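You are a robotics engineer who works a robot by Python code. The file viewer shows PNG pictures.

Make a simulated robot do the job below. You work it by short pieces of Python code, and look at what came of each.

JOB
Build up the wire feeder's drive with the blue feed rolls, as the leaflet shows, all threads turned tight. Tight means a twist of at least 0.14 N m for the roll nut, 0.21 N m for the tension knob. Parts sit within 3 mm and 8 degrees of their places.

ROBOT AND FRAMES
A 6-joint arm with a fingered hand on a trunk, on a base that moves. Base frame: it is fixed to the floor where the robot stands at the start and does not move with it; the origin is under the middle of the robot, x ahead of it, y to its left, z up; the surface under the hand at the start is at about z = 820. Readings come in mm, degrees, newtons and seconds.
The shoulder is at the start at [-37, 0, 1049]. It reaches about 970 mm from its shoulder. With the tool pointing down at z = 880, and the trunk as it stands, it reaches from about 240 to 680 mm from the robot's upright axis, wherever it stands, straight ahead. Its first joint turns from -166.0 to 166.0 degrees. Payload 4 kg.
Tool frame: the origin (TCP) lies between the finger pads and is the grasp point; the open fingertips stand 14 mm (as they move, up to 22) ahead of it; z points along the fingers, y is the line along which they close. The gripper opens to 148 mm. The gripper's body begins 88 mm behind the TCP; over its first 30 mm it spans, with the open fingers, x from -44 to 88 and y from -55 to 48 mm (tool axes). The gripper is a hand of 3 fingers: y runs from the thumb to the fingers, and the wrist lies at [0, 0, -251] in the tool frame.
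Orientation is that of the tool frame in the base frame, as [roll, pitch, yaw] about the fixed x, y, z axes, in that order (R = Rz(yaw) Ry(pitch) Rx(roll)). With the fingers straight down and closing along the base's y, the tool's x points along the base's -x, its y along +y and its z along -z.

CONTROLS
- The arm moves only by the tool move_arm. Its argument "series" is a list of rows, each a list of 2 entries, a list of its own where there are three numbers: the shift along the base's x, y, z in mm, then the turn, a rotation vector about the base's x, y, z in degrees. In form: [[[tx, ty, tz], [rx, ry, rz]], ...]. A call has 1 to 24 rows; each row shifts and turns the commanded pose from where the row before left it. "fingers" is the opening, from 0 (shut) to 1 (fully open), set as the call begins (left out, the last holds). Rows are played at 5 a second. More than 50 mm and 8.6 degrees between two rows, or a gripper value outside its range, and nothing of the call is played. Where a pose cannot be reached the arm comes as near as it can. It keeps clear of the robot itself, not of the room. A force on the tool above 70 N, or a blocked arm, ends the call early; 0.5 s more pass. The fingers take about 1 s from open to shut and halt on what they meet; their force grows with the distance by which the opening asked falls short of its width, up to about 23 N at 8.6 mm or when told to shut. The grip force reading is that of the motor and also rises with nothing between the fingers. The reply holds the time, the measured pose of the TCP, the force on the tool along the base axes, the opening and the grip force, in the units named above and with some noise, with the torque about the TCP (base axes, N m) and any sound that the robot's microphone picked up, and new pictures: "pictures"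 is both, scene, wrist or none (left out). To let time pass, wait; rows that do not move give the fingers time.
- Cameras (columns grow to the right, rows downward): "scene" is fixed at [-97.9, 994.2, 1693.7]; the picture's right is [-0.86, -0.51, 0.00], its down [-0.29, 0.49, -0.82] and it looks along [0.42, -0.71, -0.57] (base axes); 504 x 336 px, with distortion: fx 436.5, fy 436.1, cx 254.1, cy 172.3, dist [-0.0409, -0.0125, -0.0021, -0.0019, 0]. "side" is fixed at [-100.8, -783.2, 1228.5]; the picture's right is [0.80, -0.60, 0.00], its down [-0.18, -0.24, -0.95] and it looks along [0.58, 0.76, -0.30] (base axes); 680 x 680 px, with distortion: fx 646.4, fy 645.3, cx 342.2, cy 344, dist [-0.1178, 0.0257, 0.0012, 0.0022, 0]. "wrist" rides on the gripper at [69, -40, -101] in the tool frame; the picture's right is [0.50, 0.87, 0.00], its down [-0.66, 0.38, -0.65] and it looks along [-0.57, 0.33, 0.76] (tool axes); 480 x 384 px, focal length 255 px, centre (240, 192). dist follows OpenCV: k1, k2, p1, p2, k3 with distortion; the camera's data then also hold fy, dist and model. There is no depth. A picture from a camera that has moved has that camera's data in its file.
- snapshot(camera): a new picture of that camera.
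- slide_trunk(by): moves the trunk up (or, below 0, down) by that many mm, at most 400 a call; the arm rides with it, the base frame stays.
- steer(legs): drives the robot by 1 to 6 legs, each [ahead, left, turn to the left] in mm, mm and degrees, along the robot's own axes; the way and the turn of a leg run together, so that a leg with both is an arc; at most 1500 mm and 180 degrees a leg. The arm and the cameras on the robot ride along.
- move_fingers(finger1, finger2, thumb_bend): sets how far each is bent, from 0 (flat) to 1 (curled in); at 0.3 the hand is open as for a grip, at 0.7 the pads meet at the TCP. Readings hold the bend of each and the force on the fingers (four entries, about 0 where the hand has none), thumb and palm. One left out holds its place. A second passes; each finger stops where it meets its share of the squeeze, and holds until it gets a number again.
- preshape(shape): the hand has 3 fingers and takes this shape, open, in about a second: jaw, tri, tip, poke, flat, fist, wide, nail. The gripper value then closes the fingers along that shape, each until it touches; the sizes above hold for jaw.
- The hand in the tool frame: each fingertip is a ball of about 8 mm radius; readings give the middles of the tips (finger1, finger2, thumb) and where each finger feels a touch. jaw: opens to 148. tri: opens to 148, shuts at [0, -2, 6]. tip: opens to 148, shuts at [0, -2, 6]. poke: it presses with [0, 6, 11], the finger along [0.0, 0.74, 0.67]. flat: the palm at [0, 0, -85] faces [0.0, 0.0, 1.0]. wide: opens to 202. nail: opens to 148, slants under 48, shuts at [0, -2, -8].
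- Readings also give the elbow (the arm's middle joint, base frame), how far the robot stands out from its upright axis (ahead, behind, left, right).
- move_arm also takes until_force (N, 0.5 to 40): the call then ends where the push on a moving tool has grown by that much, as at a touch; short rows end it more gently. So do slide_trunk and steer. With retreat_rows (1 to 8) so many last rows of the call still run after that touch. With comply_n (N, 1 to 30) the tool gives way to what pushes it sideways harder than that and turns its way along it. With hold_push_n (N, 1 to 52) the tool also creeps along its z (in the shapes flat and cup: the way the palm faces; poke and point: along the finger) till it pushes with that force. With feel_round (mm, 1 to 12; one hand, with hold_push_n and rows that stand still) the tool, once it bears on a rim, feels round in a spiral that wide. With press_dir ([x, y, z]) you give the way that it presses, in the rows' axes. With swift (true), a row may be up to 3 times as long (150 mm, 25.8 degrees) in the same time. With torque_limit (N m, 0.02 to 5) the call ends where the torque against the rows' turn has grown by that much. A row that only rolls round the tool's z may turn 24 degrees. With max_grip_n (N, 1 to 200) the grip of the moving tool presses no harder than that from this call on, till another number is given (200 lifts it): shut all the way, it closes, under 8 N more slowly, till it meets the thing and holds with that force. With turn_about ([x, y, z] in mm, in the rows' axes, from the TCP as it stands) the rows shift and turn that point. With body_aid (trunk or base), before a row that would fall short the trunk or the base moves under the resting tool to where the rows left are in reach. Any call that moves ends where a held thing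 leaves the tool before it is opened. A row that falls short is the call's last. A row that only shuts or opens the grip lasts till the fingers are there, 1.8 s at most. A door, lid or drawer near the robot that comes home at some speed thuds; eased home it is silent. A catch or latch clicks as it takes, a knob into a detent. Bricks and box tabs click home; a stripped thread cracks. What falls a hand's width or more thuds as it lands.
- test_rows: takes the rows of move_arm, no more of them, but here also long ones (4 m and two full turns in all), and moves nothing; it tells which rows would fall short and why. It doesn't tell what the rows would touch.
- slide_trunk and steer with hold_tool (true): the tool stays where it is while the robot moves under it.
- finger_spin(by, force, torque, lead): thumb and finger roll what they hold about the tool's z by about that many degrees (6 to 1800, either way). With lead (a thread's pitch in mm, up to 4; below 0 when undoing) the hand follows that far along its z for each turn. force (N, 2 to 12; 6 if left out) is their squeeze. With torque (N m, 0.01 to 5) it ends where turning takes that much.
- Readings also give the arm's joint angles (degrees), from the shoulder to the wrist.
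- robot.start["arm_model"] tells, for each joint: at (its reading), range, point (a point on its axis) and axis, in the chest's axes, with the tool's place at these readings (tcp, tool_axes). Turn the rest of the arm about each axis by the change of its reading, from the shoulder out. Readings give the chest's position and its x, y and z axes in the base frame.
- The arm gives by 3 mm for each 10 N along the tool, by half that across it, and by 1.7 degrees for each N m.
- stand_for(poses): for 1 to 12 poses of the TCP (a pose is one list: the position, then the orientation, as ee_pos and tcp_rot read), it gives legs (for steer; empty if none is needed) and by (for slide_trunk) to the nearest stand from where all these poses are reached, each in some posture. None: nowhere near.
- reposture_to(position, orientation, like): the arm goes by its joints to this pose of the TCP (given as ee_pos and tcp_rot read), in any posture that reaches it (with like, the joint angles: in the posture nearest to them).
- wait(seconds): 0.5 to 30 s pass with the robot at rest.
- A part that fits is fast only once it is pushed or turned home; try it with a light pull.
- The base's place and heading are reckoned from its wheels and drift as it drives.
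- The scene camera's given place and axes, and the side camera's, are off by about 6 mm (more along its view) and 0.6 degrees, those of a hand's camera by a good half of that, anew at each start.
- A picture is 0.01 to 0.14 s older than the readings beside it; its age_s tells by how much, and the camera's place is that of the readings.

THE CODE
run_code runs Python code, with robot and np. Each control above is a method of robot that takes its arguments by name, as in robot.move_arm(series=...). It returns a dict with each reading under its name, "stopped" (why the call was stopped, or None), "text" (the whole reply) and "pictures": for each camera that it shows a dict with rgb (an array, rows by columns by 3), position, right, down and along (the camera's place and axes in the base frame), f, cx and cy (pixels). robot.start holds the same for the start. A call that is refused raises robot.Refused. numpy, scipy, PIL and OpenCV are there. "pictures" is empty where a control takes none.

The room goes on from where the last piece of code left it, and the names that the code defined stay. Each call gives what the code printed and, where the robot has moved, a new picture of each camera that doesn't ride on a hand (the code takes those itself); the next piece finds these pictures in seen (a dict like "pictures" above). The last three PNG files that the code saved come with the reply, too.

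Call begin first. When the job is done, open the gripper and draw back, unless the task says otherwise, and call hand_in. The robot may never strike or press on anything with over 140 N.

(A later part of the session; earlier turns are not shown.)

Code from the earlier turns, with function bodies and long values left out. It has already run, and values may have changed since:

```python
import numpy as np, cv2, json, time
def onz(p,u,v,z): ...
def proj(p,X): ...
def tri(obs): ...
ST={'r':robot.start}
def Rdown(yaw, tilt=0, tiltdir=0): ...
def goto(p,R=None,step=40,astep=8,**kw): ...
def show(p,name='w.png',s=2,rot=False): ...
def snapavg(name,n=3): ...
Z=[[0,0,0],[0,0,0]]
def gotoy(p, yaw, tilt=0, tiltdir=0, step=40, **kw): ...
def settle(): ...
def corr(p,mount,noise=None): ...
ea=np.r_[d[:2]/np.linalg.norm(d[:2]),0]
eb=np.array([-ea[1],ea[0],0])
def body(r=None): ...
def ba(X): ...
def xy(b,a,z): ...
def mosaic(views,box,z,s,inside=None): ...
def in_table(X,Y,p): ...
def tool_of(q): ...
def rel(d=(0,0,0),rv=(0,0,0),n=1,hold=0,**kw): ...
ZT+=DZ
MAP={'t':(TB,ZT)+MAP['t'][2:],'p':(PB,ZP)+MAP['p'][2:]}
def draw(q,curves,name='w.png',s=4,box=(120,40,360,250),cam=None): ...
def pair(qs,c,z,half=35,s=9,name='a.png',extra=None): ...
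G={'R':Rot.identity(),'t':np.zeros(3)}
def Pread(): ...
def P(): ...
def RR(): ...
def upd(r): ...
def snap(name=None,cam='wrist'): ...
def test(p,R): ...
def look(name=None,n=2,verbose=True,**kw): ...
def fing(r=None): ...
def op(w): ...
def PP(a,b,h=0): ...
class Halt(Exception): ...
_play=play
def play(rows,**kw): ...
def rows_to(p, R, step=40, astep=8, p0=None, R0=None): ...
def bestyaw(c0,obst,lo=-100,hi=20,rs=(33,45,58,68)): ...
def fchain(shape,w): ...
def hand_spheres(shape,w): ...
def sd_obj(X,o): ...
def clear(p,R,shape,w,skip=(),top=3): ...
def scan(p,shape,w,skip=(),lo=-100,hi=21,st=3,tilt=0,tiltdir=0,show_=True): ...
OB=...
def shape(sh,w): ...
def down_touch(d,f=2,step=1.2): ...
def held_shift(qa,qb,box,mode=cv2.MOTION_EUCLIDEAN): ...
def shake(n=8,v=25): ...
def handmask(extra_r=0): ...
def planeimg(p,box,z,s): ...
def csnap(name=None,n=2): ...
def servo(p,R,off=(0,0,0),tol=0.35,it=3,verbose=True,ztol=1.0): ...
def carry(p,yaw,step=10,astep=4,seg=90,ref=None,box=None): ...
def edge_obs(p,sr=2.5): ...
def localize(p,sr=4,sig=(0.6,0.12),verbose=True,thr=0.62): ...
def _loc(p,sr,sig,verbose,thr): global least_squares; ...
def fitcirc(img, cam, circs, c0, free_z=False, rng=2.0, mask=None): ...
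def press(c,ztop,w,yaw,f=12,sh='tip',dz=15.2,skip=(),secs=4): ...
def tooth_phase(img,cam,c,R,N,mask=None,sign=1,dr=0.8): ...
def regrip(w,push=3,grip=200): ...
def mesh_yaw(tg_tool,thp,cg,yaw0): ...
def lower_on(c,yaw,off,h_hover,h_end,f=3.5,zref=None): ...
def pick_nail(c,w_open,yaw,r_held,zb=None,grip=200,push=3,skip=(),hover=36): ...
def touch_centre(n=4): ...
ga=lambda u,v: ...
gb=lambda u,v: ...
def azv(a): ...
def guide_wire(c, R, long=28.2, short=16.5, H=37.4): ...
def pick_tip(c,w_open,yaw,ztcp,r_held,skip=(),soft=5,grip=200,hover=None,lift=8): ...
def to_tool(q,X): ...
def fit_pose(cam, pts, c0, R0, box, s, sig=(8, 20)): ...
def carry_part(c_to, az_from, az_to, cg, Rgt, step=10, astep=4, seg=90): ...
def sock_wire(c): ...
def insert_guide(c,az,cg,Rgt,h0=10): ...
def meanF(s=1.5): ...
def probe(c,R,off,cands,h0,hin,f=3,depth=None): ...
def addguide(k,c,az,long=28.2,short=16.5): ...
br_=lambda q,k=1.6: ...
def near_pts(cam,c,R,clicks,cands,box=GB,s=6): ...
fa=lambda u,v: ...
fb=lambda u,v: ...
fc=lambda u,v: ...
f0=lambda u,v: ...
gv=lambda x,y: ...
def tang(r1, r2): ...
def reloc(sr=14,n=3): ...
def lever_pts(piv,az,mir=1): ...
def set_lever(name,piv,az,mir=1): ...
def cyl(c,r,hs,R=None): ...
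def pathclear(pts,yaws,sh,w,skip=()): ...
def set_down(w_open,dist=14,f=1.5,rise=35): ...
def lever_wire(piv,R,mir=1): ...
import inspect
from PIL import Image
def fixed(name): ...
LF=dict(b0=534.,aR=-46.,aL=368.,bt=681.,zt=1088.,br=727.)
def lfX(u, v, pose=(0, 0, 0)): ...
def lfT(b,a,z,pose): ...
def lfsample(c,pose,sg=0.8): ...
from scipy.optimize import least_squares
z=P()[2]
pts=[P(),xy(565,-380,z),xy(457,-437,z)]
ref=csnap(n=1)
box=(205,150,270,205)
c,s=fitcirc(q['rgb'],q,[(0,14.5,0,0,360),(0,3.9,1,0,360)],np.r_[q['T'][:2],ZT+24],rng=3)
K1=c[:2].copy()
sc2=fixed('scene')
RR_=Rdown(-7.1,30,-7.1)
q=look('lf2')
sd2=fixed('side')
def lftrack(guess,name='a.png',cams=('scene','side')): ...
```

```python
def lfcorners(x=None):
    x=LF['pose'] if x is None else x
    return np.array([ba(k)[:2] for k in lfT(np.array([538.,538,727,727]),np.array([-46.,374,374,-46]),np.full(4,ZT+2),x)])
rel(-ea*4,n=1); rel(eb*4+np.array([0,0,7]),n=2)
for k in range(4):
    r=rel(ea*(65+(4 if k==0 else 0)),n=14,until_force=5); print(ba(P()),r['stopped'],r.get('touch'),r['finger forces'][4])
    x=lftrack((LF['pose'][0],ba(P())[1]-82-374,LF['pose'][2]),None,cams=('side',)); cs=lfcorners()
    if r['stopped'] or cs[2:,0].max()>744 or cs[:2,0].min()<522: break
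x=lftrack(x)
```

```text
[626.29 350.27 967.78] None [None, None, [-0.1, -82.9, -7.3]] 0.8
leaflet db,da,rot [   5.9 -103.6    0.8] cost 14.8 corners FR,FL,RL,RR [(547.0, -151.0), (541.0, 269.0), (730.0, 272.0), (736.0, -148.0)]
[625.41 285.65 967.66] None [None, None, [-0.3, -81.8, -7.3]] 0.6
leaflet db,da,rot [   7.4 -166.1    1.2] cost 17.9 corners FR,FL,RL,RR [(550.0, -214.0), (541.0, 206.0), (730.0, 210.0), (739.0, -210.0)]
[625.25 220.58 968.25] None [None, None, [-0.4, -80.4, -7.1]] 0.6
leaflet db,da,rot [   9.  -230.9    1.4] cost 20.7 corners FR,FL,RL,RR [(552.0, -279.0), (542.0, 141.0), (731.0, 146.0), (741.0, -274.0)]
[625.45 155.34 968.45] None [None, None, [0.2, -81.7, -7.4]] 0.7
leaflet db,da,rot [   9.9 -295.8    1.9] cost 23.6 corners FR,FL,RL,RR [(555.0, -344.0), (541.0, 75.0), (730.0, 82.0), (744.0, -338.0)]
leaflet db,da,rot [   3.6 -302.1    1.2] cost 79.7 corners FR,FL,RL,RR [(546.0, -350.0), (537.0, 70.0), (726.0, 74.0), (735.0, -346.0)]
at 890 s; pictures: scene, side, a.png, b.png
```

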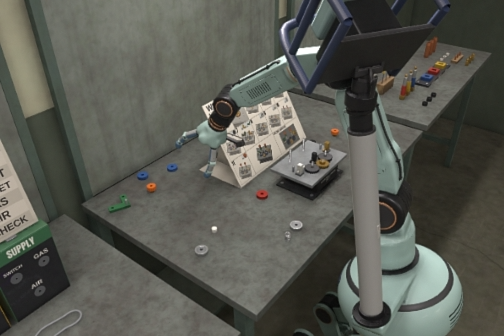

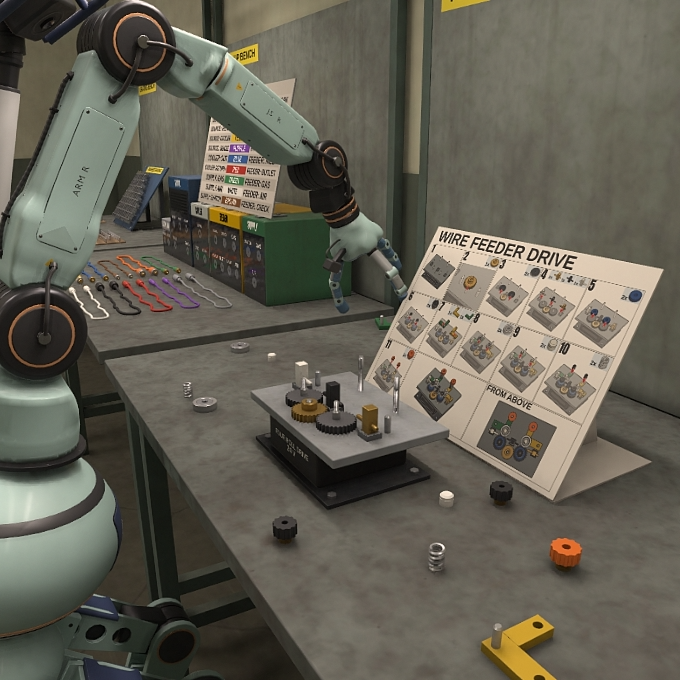

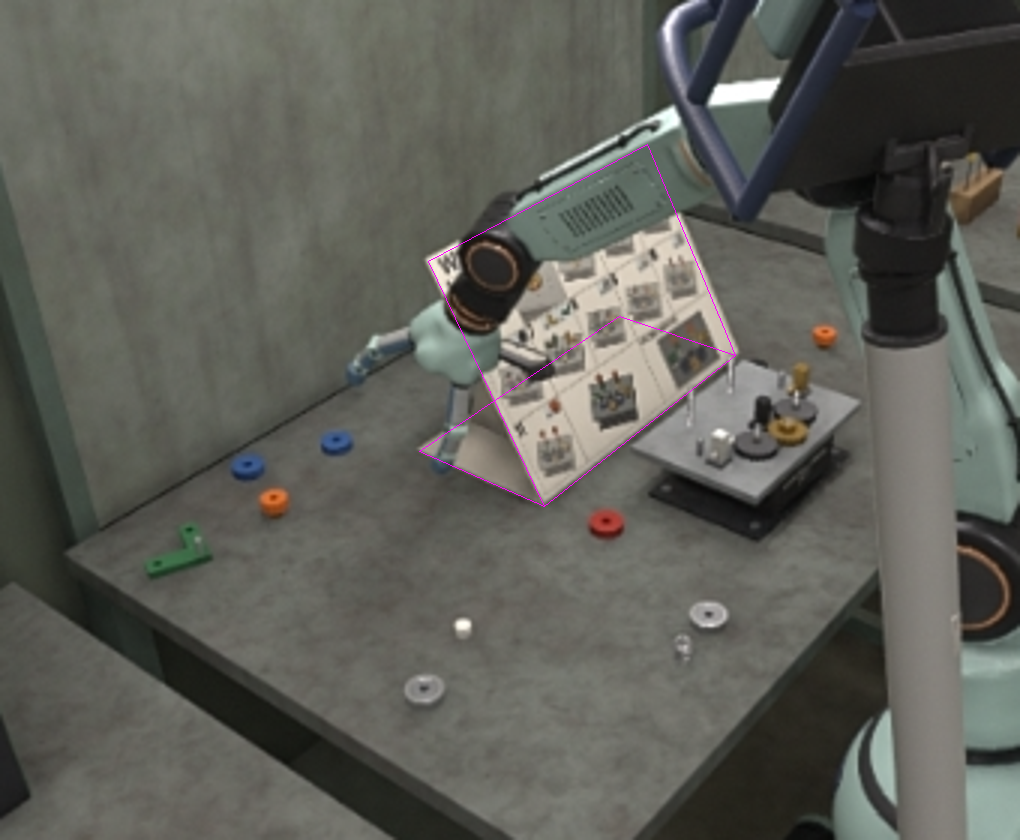

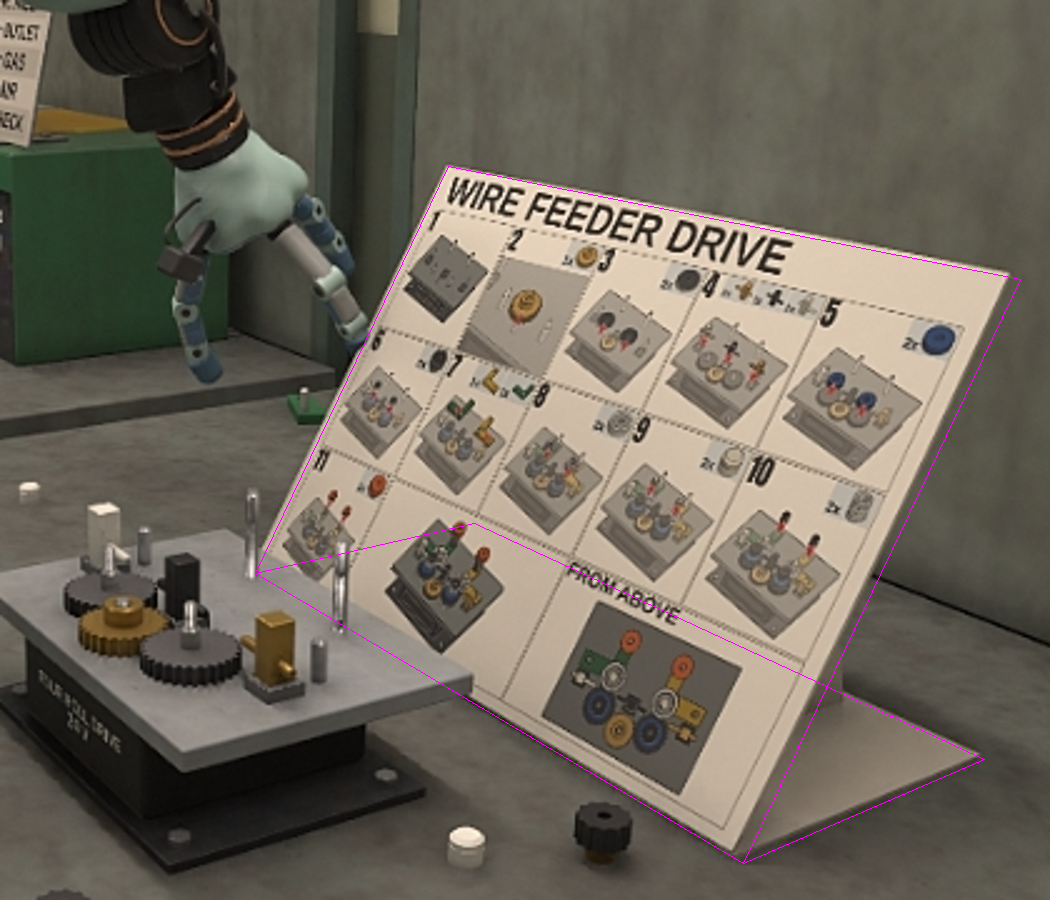

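```python
r=rel(ea*40,n=10,until_force=5); print(ba(P()),r['stopped'],r.get('touch'))
rel(-ea*40,n=3)
x=lftrack((4,-340,1.3),None)
shape('tip',148)
SV=[]
for (b_,a_,z_,yw) in [(690,190,960,-37.1),(690,270,960,-37.1),(690,370,960,-37.1)]:
    print(test(xy(b_,a_,z_),Rdown(yw,10,-7.1))[:60])
gotoy(xy(640,200,960),-37.1,10,-7.1)
for (b_,a_,z_,yw) in [(680,190,950,-37.1),(680,270,950,-37.1),(670,360,950,-37.1)]:
    gotoy(xy(b_,a_,z_),yw,10,-7.1); settle(); SV.append(look())
im=Image.new('RGB',(1440,384))
for i,q in enumerate(SV): im.paste(Image.fromarray(q['rgb']).rotate(180),(480*(2-i),0))
im.save('w.png'); body()
```

```text
[625.18 115.58 968.8 ] None [None, None, [0.5, -80.3, -6.5]]
leaflet db,da,rot [   3.9 -342.5    1.4] cost 80.9 corners FR,FL,RL,RR [(547.0, -390.0), (537.0, 29.0), (726.0, 34.0), (736.0, -386.0)]
every row is in reach
fingertips at the last pose, as now be
every row is in reach
fingertips at the last pose, as now be
every row is in reach
fingertips at the last pose, as now be
  tool [699.1  104.71 950.24] lean [ 9.97 -1.42] yaw -36.81 n 0  read [698.6  103.5  949.54]
  tool [710.21 184.01 950.26] lean [ 9.81 -0.92] yaw -36.36 n 0  read [709.18 182.97 950.64]
  tool [710.84 274.71 950.11] lean [ 9.86 -1.29] yaw -36.73 n 0  read [710.5  274.17 950.24]
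{'ee_pos': [711.8, 275.2, 950.2], 'joint angles': [-26.7, 36.8, 0.0, 54.2, -10.2, 70.0, -31.0], 'trunk travel left (down, up)': [-149.0, 167.0], 'robot x, y, heading': [91.5, 70.3, -6.5], 'stands out': [685.0, 316.0, 353.0, 260.0], 'chest position': [24.7, 83.9, 1006.2], 'chest axes': [[0.974, -0.1128, -0.1963], [0.1151, 0.9934, 0.0], [0.195, -0.0226, 0.9806]]} None
at 902 s; pictures: scene, side, w.png
```

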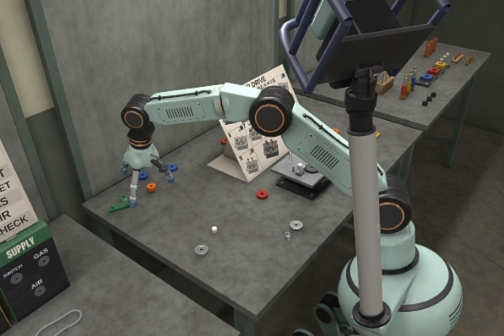

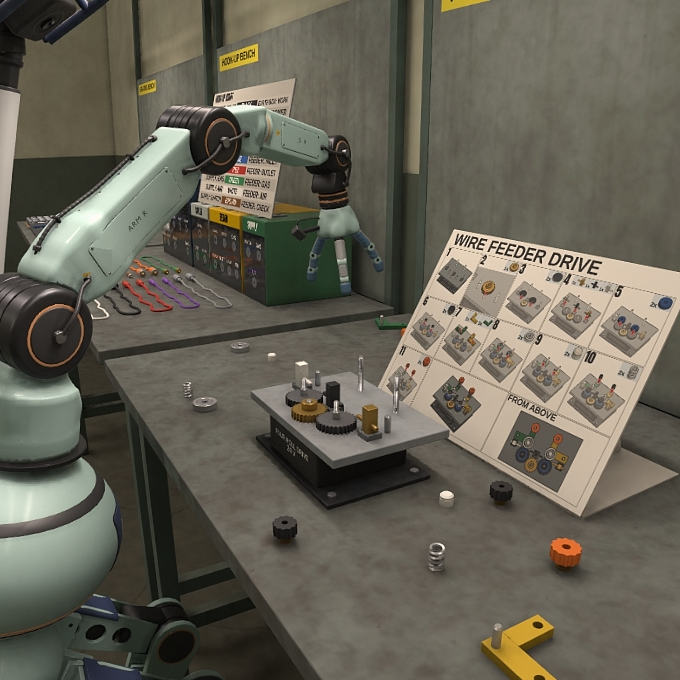

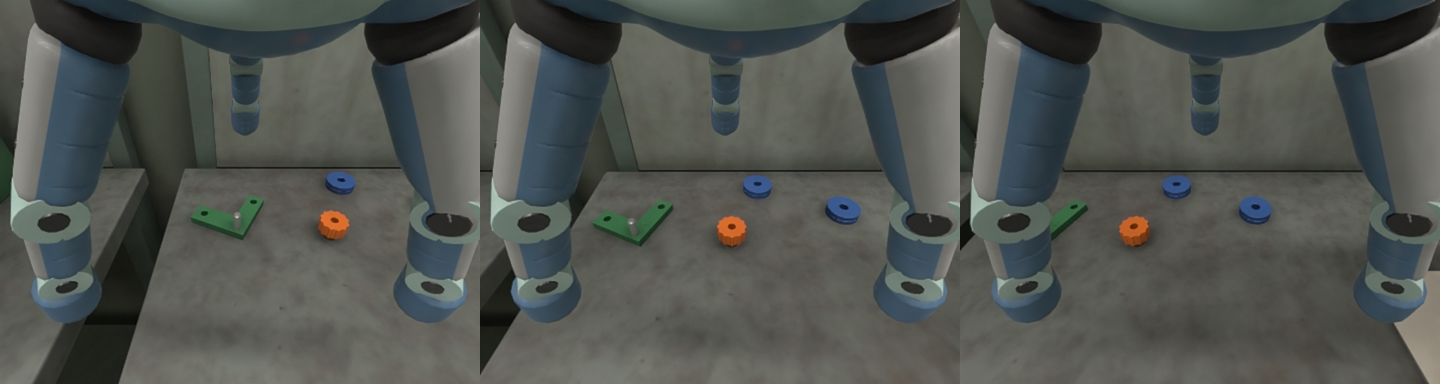

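```python
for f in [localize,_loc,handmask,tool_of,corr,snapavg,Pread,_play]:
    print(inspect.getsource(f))
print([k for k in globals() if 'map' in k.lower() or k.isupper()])
def unrot(i,x,y): return (480-(x-480*(2-i)),384-y)
for nm,pts in dict(blue1=[(0,1255.5,206),(1,843.5,206)],blue2=[(0,1177,184),(1,757.5,184),(2,340.5,180)],knob2=[(0,1134,226),(1,732,226.5),(2,334.5,220.5)],axle=[(1,631.5,220.5),(2,236.5,215)],piv=[(1,607,221),(2,204.5,213)],post=[(1,662,206),(2,256,201.5)]).items():
    X,e=tri([(SV[i],*unrot(i,x,y)) for i,x,y in pts]); print(nm,ba(X),e)
```

```text
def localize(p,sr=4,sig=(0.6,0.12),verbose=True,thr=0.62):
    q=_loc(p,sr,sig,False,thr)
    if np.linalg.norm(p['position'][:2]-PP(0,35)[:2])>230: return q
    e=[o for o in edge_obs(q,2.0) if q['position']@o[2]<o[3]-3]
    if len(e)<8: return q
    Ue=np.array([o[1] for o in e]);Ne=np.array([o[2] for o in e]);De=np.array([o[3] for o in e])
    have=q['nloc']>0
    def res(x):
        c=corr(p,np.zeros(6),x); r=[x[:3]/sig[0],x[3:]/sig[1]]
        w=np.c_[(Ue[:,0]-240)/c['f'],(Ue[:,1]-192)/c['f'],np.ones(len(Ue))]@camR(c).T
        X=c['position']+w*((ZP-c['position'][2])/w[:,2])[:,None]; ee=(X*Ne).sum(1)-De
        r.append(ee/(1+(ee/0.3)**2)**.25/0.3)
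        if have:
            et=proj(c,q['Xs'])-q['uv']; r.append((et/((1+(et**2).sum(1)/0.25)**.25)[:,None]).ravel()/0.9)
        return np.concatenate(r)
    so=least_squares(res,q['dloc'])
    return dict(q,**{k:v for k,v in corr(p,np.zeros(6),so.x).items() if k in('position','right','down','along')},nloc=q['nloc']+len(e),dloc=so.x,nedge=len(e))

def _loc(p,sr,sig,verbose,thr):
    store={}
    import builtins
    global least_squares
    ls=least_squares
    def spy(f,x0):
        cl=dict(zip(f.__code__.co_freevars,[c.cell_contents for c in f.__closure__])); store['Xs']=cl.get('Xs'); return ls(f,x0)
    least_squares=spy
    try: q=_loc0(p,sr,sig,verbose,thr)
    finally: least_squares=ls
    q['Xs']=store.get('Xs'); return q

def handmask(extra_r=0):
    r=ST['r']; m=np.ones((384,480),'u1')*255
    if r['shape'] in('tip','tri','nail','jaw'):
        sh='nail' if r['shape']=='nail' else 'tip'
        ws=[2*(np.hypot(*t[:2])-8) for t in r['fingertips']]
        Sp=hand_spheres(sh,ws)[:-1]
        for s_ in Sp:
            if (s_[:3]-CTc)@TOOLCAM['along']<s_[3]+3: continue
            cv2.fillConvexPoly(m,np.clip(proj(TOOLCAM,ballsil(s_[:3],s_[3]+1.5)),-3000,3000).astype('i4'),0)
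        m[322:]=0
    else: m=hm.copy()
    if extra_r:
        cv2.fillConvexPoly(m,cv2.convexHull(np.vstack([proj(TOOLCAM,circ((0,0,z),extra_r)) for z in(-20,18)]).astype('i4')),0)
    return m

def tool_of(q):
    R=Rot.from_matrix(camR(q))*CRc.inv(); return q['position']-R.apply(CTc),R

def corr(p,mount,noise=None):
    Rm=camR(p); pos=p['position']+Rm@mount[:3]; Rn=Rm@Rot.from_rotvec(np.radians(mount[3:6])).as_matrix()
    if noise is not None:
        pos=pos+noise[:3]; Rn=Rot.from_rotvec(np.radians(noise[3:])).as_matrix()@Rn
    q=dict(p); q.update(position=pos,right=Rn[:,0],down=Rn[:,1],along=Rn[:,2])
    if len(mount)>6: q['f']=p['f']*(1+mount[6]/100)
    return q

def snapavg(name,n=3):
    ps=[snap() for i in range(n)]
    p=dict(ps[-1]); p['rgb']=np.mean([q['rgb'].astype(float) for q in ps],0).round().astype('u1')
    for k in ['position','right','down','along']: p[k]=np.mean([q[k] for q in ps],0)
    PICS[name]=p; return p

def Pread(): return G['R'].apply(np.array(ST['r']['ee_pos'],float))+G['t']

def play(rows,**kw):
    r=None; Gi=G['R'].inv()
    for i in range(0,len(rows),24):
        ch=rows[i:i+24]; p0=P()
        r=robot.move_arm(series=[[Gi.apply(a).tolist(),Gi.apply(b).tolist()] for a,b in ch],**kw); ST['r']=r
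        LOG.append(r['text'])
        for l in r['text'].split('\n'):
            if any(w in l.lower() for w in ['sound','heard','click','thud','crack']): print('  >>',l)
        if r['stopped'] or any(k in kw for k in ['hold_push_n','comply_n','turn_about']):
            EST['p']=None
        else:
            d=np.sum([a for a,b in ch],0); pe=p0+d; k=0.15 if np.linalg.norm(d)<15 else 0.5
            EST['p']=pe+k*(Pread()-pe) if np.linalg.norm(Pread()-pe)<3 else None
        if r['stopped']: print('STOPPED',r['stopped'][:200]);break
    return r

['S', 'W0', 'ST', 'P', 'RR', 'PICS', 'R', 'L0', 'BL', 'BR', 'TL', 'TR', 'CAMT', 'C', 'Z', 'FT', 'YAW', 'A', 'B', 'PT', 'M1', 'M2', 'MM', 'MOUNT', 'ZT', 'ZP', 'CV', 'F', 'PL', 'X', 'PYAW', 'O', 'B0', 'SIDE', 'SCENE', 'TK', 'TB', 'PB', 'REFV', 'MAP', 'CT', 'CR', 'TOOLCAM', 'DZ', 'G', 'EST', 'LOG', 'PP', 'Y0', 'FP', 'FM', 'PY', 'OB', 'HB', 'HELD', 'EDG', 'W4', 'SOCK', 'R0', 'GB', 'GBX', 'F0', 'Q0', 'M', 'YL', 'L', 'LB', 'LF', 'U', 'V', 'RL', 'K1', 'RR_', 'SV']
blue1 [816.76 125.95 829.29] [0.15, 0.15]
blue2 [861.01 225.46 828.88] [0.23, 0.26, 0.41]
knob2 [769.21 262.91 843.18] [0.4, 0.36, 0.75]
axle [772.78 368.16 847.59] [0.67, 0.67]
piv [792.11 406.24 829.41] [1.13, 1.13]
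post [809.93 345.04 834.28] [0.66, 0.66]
at 902 s; pictures: none, as the robot has not moved
```

```python
Image.fromarray(np.clip(MAP['t'][3]*2500+128,0,255).astype('u1')*MAP['t'][4].astype('u1')).resize((1060,730)).save('a.png')
print(MAP['t'][3].std())
for nm,(b_,a_) in dict(blue1=(817,126),blue2=(861,225),knob2=(769,263),axle=(773,368)).items():
    print(nm, robot.stand_for(poses=[[*G['R'].inv().apply(xy(b_,a_,ZT+20)-G['t']).tolist(),180,0,180-37]])['text'][:200])
```

```text
0.011669121
blue1 legs: [[150.0, 0.0, 0.0], [0.0, 0.0, 15.0]]
by: -100.0
blue2 legs: None
by: None
knob2 legs: [[150.0, 0.0, 0.0], [0.0, 0.0, 15.0]]
by: -100.0
axle legs: [[150.0, 0.0, 0.0], [0.0, 0.0, 15.0]]
by: -100.0
at 902 s; pictures: scene, side, a.png
```

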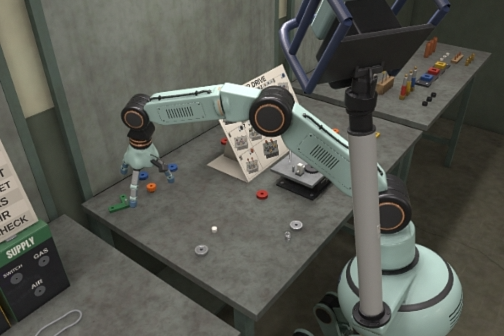

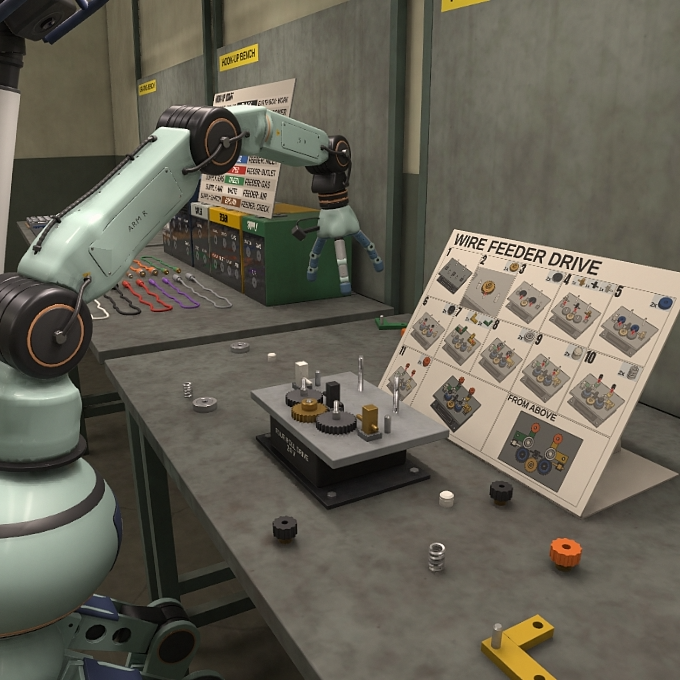

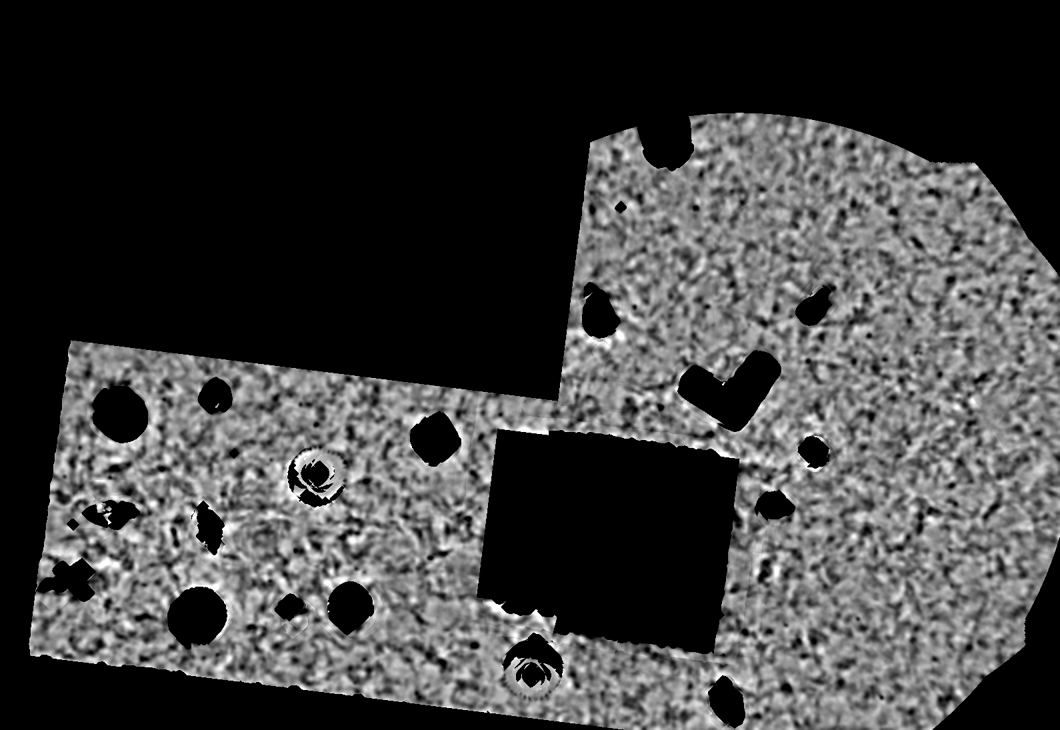

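```python
MAP0=dict(MAP)
box0,z0_,s0,ref0,rm0=MAP['t']
boxN=(170,980,-620,440); pad=int((980-900)*1.5)
MAP['t']=(boxN,z0_,s0,np.vstack([np.zeros((pad,ref0.shape[1]),'f4'),ref0]),np.vstack([np.zeros((pad,ref0.shape[1]),bool),rm0]))
baseRef=MAP['t'][3].copy(); baseM=MAP['t'][4].copy(); NV=[]
PARTS=[(817,126),(861,225),(769,263),(773,368),(792,406),(810,345)]
def inside_new(X,Y,p):
    b=X*eb[0]+Y*eb[1]; a=-(X*ea[0]+Y*ea[1])
    ok=in_table(X,Y,p)&(a>45)&(np.hypot(X-p['position'][0],Y-p['position'][1])<270)
    for pb,pa in PARTS: ok&=np.hypot(b-pb-6,a-pa)>33
    return ok
def addview(q):
    NV.append(q); ref,m=mosaic(NV,boxN,z0_,s0,inside_new)
    MAP['t']=(boxN,z0_,s0,np.where(baseM,baseRef,ref).astype('f4'),baseM|m)
gotoy(xy(520,360,945),-37.1)
for b_,al,tl in [(400,(360,250,160),0),(490,(160,260,370),0),(580,(370,260,160),0),(660,(165,265,370),8),(740,(350,260,175),28)]:
    for a_ in al:
        gotoy(xy(b_,a_,935),-37.1,tl,-7.1); settle(); q=look(n=3)
        if q['nloc']>=20: addview(q)
Image.fromarray(np.clip(MAP['t'][3]*2500+128,0,255).astype('u1')*MAP['t'][4].astype('u1')).resize((1060,810)).save('a.png')
show(q,'w.png',2,True)
```

```text
tool [443.69 306.78 933.75] lean [-0.12  0.1 ] yaw -37.13 n 97  read [443.17 307.4  934.84]
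  tool [426.6  199.02 935.43] lean [0.22 0.07] yaw -37.11 n 297  read [425.72 200.44 935.74]
  tool [417.51 109.62 935.39] lean [-0.2 -0.1] yaw -37.11 n 316  read [416.91 110.26 935.24]
  tool [505.94  96.97 935.36] lean [ 0.31 -0.28] yaw -37.09 n 194  read [505.38  96.95 936.14]
  tool [518.45 197.45 934.79] lean [0.1  0.13] yaw -37.05 n 361  read [517.12 198.52 935.74]
  tool [531.74 306.98 934.35] lean [-0.03 -0.12] yaw -37.55 n 294  read [529.87 307.19 933.84]
  tool [622.15 295.77 934.89] lean [-0.03 -0.08] yaw -37.0 n 192  read [620.25 296.58 935.14]
  tool [607.32 185.21 934.86] lean [-0.03 -0.1 ] yaw -37.02 n 362  read [605.29 185.42 935.34]
  tool [595.83  87.14 935.53] lean [-0.02 -0.12] yaw -37.0 n 324  read [594.36  87.14 935.74]
  tool [675.44  81.88 934.98] lean [ 8.27 -1.29] yaw -36.75 n 218  read [674.25  82.15 934.64]
  tool [686.82 181.43 934.83] lean [ 7.77 -0.98] yaw -36.77 n 262  read [684.98 181.13 934.24]
  tool [700.34 285.26 935.53] lean [ 7.8 -0.9] yaw -36.77 n 157  read [698.93 286.9  936.44]
  tool [778.34 256.69 934.07] lean [26.87 -3.42] yaw -34.04 n 27  read [776.86 257.91 933.94]
  tool [766.26 165.38 934.61] lean [26.8  -3.37] yaw -34.03 n 194  read [764.34 166.74 934.44]
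  tool [756.34  81.82 935.8 ] lean [27.09 -3.59] yaw -33.83 n 159  read [754.85  83.36 935.44]
at 932 s; pictures: scene, side, a.png, w.png
```

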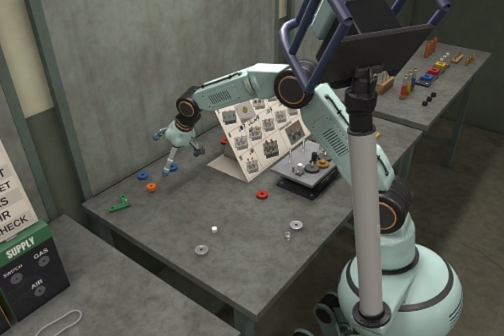

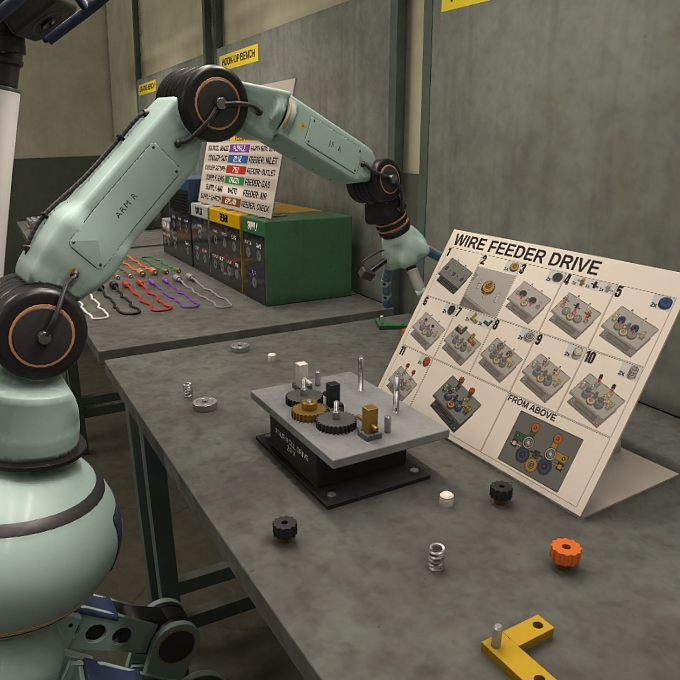

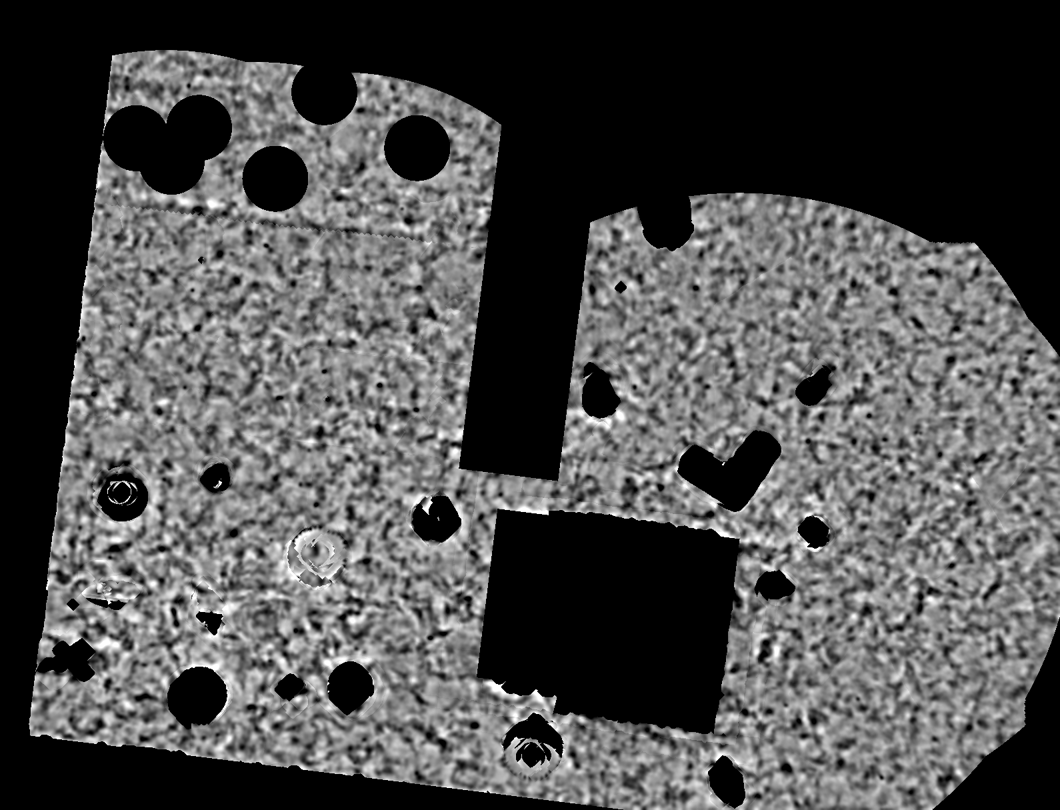

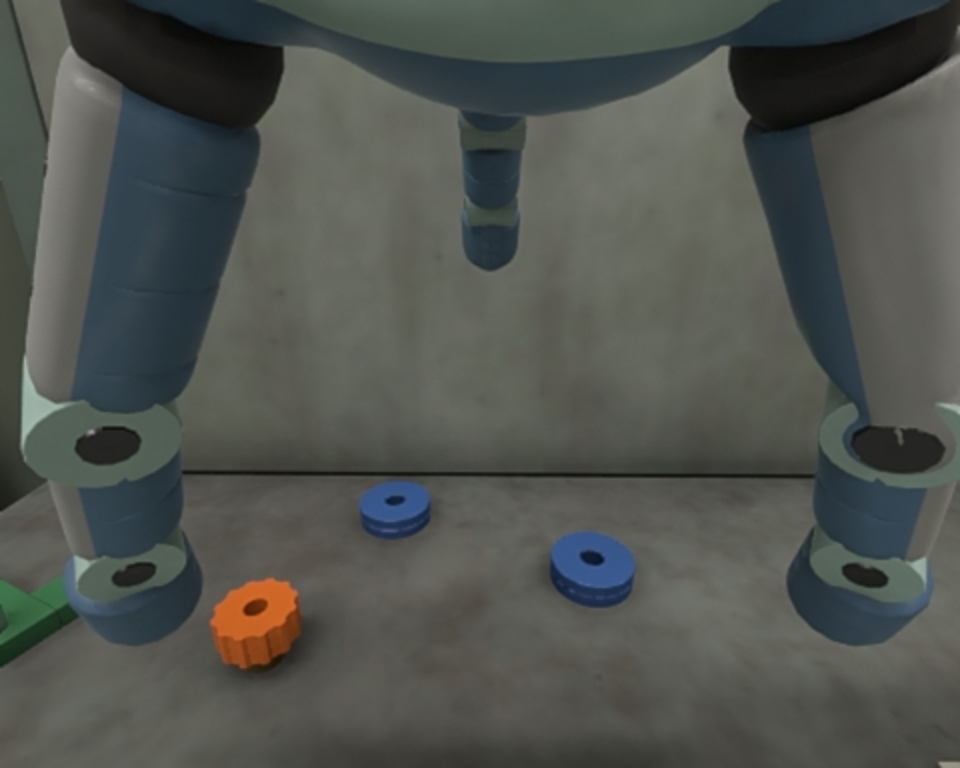

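```python
def fitmulti(views,circs,c0,zs,rng=2.5):
    out=[]
    for z in zs:
        cs=[fitcirc(v['rgb'],v,circs,np.r_[c0[:2],ZT+z],rng=rng,mask=v['mask']) for v in views]
        C_=np.array([c[0][:2] for c in cs]); out.append((z,C_.mean(0),C_.std(0).round(2),np.mean([c[1] for c in cs]).round(2)))
    for o in out: print('   ',o[0],ba(np.r_[o[1],0])[:2],o[2],o[3])
    return out
vs=[NV[-1],NV[-2],NV[-5],NV[-6]]
for nm,(b_,a_) in dict(blue1=(817,126),blue2=(861,225)).items():
    print(nm); fitmulti(vs,[(0,19,0,-100,80),(0,4.7,1,0,360)],xy(b_,a_,0),[10,11,12,13],rng=3.5)
ims=[]
for v,(b_,a_) in [(NV[-1],(815,126)),(NV[-1],(859,225)),(NV[-2],(859,225))]:
    u=proj(v,[xy(b_,a_,ZT+8)])[0].round().astype(int); ims.append(draw(v,[],None,7,(u[0]-32,u[1]-32,u[0]+32,u[1]+32)).rotate(180))
im=Image.new('RGB',(448*3,448)); [im.paste(x,(448*i,0)) for i,x in enumerate(ims)]; im.save('w.png')
```

```text
blue1
    10 [815.37 125.37] [0.16 0.43] 0.82
    11 [814.11 125.92] [0.18 0.19] 0.82
    12 [812.98 126.48] [0.13 0.15] 0.82
    13 [812.84 127.02] [0.   0.38] 0.71
blue2
    10 [861.13 224.76] [0.19 0.36] 0.72
    11 [859.62 224.73] [0.19 0.14] 0.73
    12 [858.09 224.69] [0.19 0.18] 0.73
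    13 [857.01 224.7 ] [0.   0.41] 0.73
at 932 s; pictures: w.png
```

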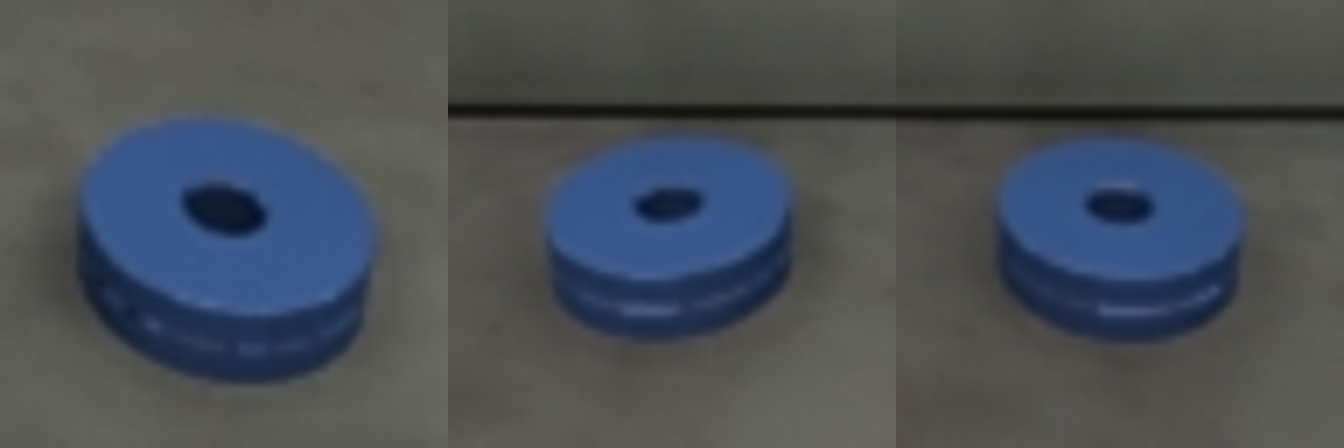

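```python
print(fchain('tip',4), fchain('tip',20))
B1=xy(813.5,126.2,ZT+11.5); B2=xy(858.9,224.7,ZT+11.5)
for c,tl,td in [(B1,24,-12),(B2,33,0)]:
  for w in (4,):
    R=Rdown(td-90,tl,td); Sp=hand_spheres('tip',w); ch=fchain('tip',w)
    tipT=np.array([0,-ch[0][0],ch[0][1]])
    p=c+[0,0,7.2]-R.apply(tipT); X=p+R.apply(Sp[:,:3]); low=X[:,2]-Sp[:,3]-ZT
    print('tcp',ba(p),'lowest per finger',low[:27].round(1)[[0,4,8,17]],low[27:54].round(1)[[0,4,8,17]],low[54:81].round(1)[[0,2,4,6,8,13,17,26]],'cam',low[-1].round(),'max b',(np.array([ba(x)[0] for x in X])+Sp[:,3]).max().round(),'wrist',ba(p+R.apply([0,0,-251])))
    print(test(p,R)[:200]); print(test(p+[0,0,25],R)[:60])
```

```text
[[  9.66   5.78]
 [ 26.67 -13.92]
 [ 41.29 -42.83]
 [ 37.   -96.  ]] [[ 17.96   6.06]
 [ 34.2  -13.95]
 [ 47.09 -43.85]
 [ 37.   -96.  ]]
tcp [819.95 125.65 848.38] lowest per finger [16.  25.3 34.6 63.4] [16.  25.3 34.6 63.4] [10.1 12.1 14.2 16.2 18.3 28.8 38.3 88.6] cam 93.0 max b 840.0 wrist [ 718.23  134.35 1077.68]
every row is in reach
fingertips at the last pose, as now bent (base frame): [[884.0, 88.0, 859.0], [854.0, -52.0, 859.0], [759.0, 41.0, 809.0]]
every row is in reach
fingertips at the last pose, as now be
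tcp [863.82 225.31 849.28] lowest per finger [18.  27.1 36.2 64. ] [18.  27.1 36.2 64. ] [10.1 11.2 12.3 13.4 14.5 22.9 30.3 77.2] cam 79.0 max b 882.0 wrist [ 728.16  208.39 1059.78]
every row is in reach
fingertips at the last pose, as now bent (base frame): [[923.0, 191.0, 866.0], [923.0, 48.0, 866.0], [820.0, 120.0, 799.0]]
every row is in reach
fingertips at the last pose, as now be
at 932 s; pictures: scene, side
```

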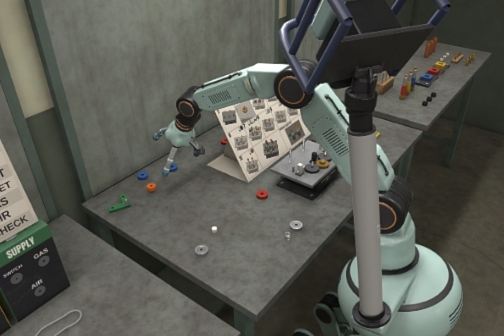

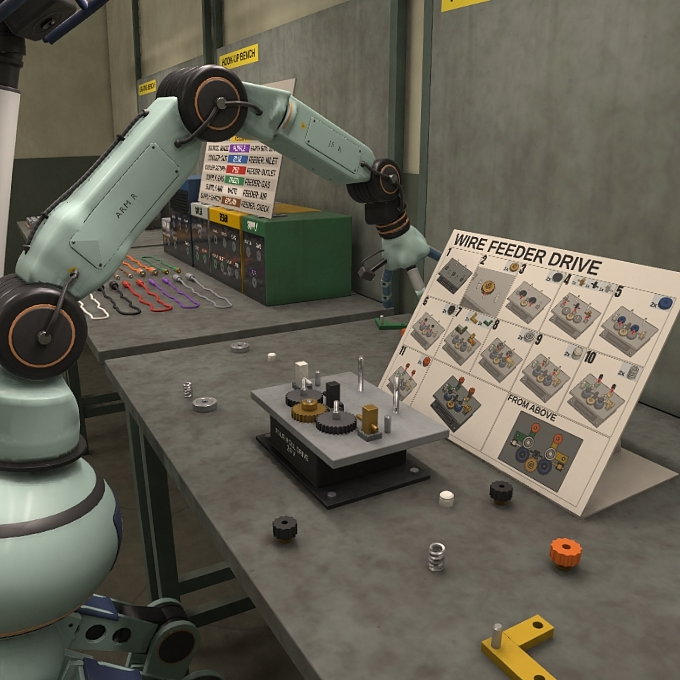

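```python
def tip_on(c,tl,td,w=4,hover=22):
    R=Rdown(td-90,tl,td); shape('tip',w); settle(); tipT=np.array(ST['r']['fingertips'][2])
    p=c+[0,0,7.2]-R.apply(tipT)
    gotoy(np.r_[p[:2],max(P()[2],p[2]+50)],td-90,tl,td); goto(p+[0,0,hover],R,step=15); servo(p+[0,0,hover],R,tol=0.6,it=2)
    goto(p+[0,0,6],R,step=8); servo(p+[0,0,6],R,tol=0.6,it=1,ztol=2)
    down_touch(11,2); fing(); q=look(); print('tip at',ba(q['T']+q['TR'].apply(ST['r']['fingertips'][2]))-[0,0,ZT]); return q
shape('tip',4); gotoy(xy(760,190,925),-102,24,-12)
q=tip_on(B1,24,-12)
d=xy(640,170,0)-xy(813.5,126.2,0); d/=np.linalg.norm(d)
r=play([Z]*2+[[(d*3).tolist(),[0,0,0]]]*8+[Z],hold_push_n=3,press_dir=[0,0,-1]); fing(); print(r['text'][:300])
q2=look(); 
im=Image.new('RGB',(1440,720)); im.paste(draw(q,[],None,4,(150,60,330,240)),(0,0)); im.paste(draw(q2,[],None,4,(150,60,330,240)),(720,0)); im.save('w.png')
```

```text
servo err [ 0.21  0.37 -0.32] rot [-0.04 -0.06 -0.25] iters 2 n 71 med 0.57
  servo err [-0.1   0.04  0.33] rot [-0.08  0.15 -0.4 ] iters 0 n 57 med 0.76
STOPPED stopped in row 8: the force on the tool changed by as much as was asked; the commanded pose now lies on the row's line, as far along as the tool got
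  width 3.6 grip 0.0 ff [0.0, 0.1, 0.0, 0.0, 1.2, 0.0] tips [[8.2, 4.7, 6.9], [-7.6, 4.0, 6.6], [-0.3, -9.6, 6.7]] touch [None, None, [-1.5, -12.7, 12.3]] F [0.9, -0.2, 0.8] T [-0.01, 0.01, 0.04]
  tool [828.41  23.6  848.16] lean [22.92 -4.64] yaw -101.7 n 56  read [825.11  24.7  848.84]
tip at [813.08 126.19  17.66]
  width 2.7 grip 0.1 ff [0.0, 0.0, 0.0, 0.1, 4.9, 0.1] tips [[8.2, 4.7, 6.9], [-7.6, 4.0, 6.6], [-0.5, -9.3, 5.8]] touch [None, None, [0.4, -15.1, 11.5]] F [1.1, -2.5, 4.0] T [-0.02, 0.01, 0.04]
t: 952.5
ee_pos: [806.9, 34.3, 848.2]
tcp_rot: [156.0, -0.1, 78.5]
wrist_force: [1.1, -2.5, 4.0]
ft_torque: [-0.02, 0.01, 0.04]
gripper_width: 2.7
grip_force: 0.1
shape: tip
bend: [0.69, 0.69, 0.69]
finger forces: [0.0, 0.0, 0.0, 0.1, 4.9, 0.1]
fingertips: [[8.2, 4.7, 6.9], [-7.6, 4.0, 6.6], [-0.5, 
  tool [806.8   32.04 848.72] lean [23.01 -4.7 ] yaw -101.72 n 63  read [805.03  33.05 848.24]
at 952 s; pictures: scene, side, w.png
```

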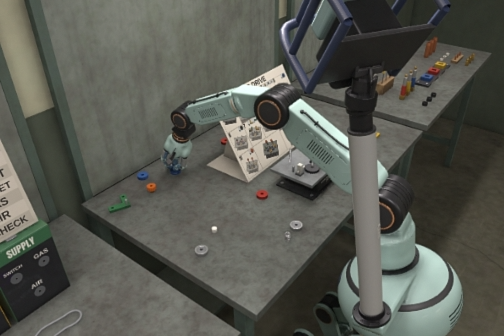

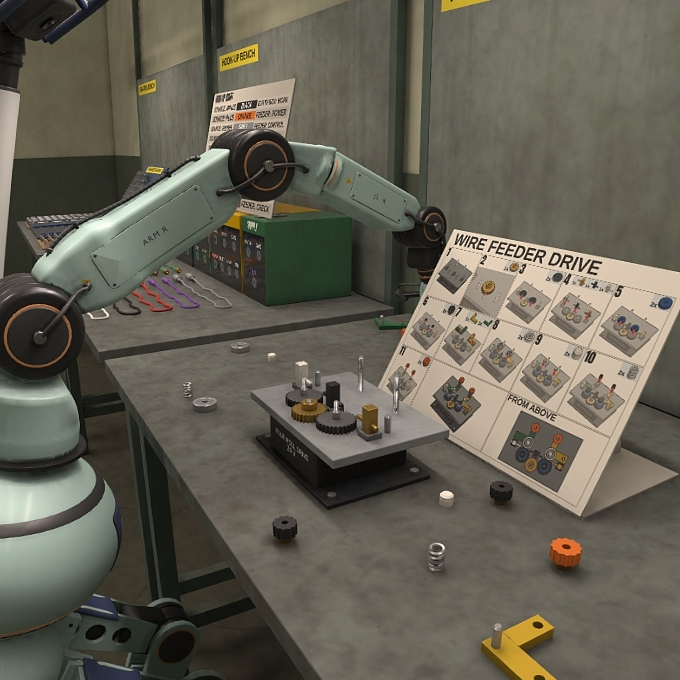

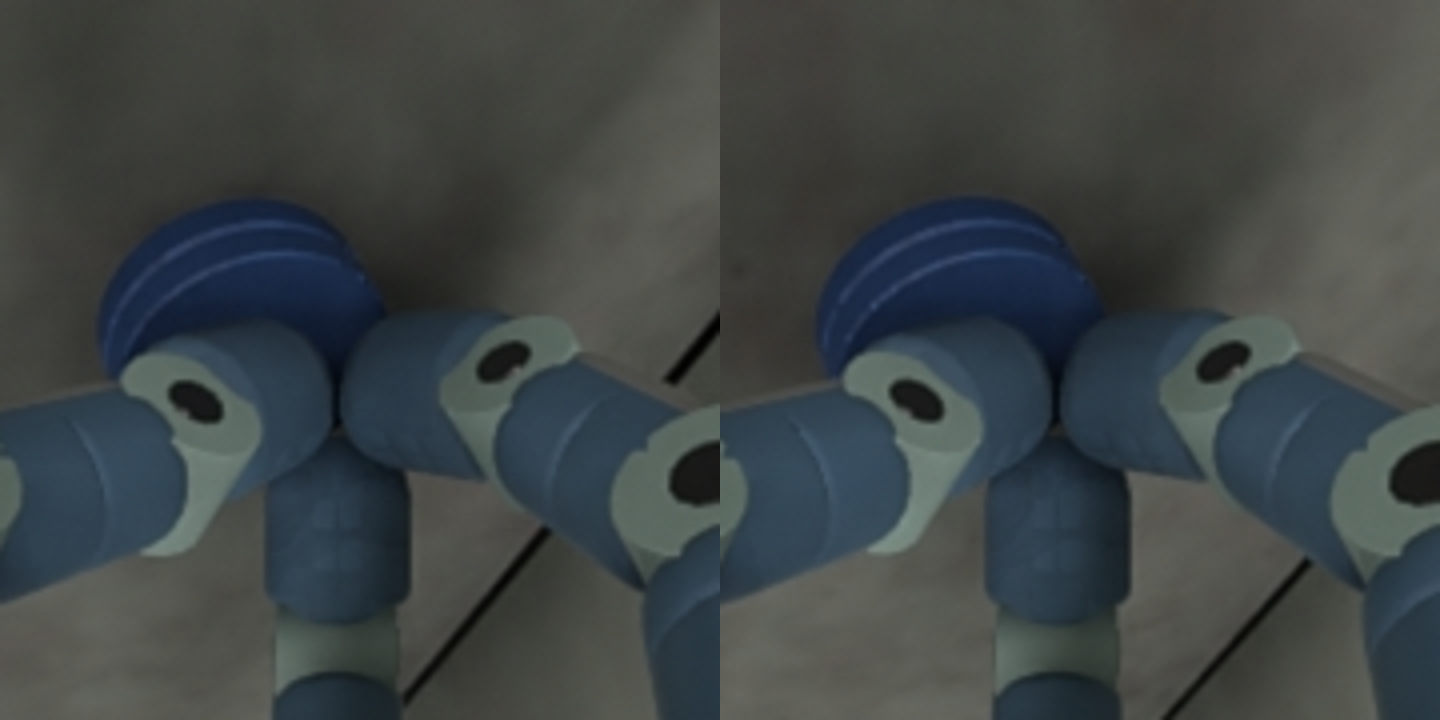

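```python
def drag(dv,step=5,f=3):
    dv=np.array(dv,float); n=int(np.ceil(np.linalg.norm(dv)/step)); rows=[[(dv/n).tolist(),[0,0,0]]]*n
    for i in range(0,n,16):
        r=play(rows[i:i+16]+[Z],hold_push_n=f,press_dir=[0,0,-1]); print('  ',ba(P()),r['wrist_force'],r['finger forces'],r['stopped'])
        if r['stopped']: break
drag(d*155); q=look(); B1=q['T']+q['TR'].apply(ST['r']['fingertips'][2]); B1[2]=ZT+11.5; print(ba(B1))
rel((0,0,45),n=5); qa=look()
gotoy(xy(780,200,925),-90,33,0)
q=tip_on(B2,33,0); body()
im=Image.new('RGB',(1440,720)); im.paste(draw(qa,cyl(B1,19,[0]),None,4,(150,20,330,200)),(0,0)); im.paste(draw(q,[],None,4,(150,60,330,240)),(720,0)); im.save('w.png')
```

```text
[716.53 152.52 848.24] [1.6, -1.0, 2.9] [0.0, 0.0, 0.0, 0.0, 4.3, 0.0] None
   [642.07 170.71 847.94] [0.5, 0.8, 3.0] [0.0, 0.0, 0.0, 0.0, 4.5, 0.0] None
  tool [660.47  88.69 848.21] lean [22.89 -4.69] yaw -101.78 n 180  read [658.26  89.89 847.94]
[637.68 169.85 831.97]
  tool [660.37  88.63 892.41] lean [22.97 -5.29] yaw -102.01 n 248  read [660.26  88.79 891.64]
  servo err [-0.04  0.06  0.31] rot [ 0.04  0.45 -0.21] iters 1 n 27 med 0.63
  servo err [ 0.3  -0.21 -0.21] rot [ 0.18 -0.06  0.3 ] iters 1 n 21 med 0.54
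STOPPED stopped in row 8: the force on the tool changed by as much as was asked; the commanded pose now lies on the row's line, as far along as the tool got
  width 3.4 grip 0.1 ff [0.0, 0.0, 0.1, 0.1, 1.6, 0.0] tips [[8.2, 4.7, 6.9], [-7.6, 4.0, 6.6], [-0.4, -9.5, 6.0]] touch [None, None, [-0.8, -9.4, 15.1]] F [-0.6, 0.1, 1.6] T [-0.02, 0.03, 0.01]
  tool [883.79 117.57 849.81] lean [31.15 -0.29] yaw -90.17 n 21  read [881.93 117.57 848.84]
tip at [857.8  225.11  19.14]
{'ee_pos': [883.6, 119.0, 848.8], 'joint angles': [-10.3, 53.2, 0.0, 43.1, -6.0, 39.8, 6.5], 'trunk travel left (down, up)': [-149.0, 167.0], 'robot x, y, heading': [91.5, 70.3, -6.5], 'stands out': [806.0, 316.0, 353.0, 260.0], 'chest position': [24.6, 83.9, 1006.2], 'chest axes': [[0.9741, -0.1128, -0.1961], [0.115, 0.9934, 0.0], [0.1948, -0.0226, 0.9806]]} stopped in row 8: the force on the tool changed by as much as was asked; the commanded pose now lies on the row's line, as far along as the tool got
at 971 s; pictures: scene, side, w.png
```

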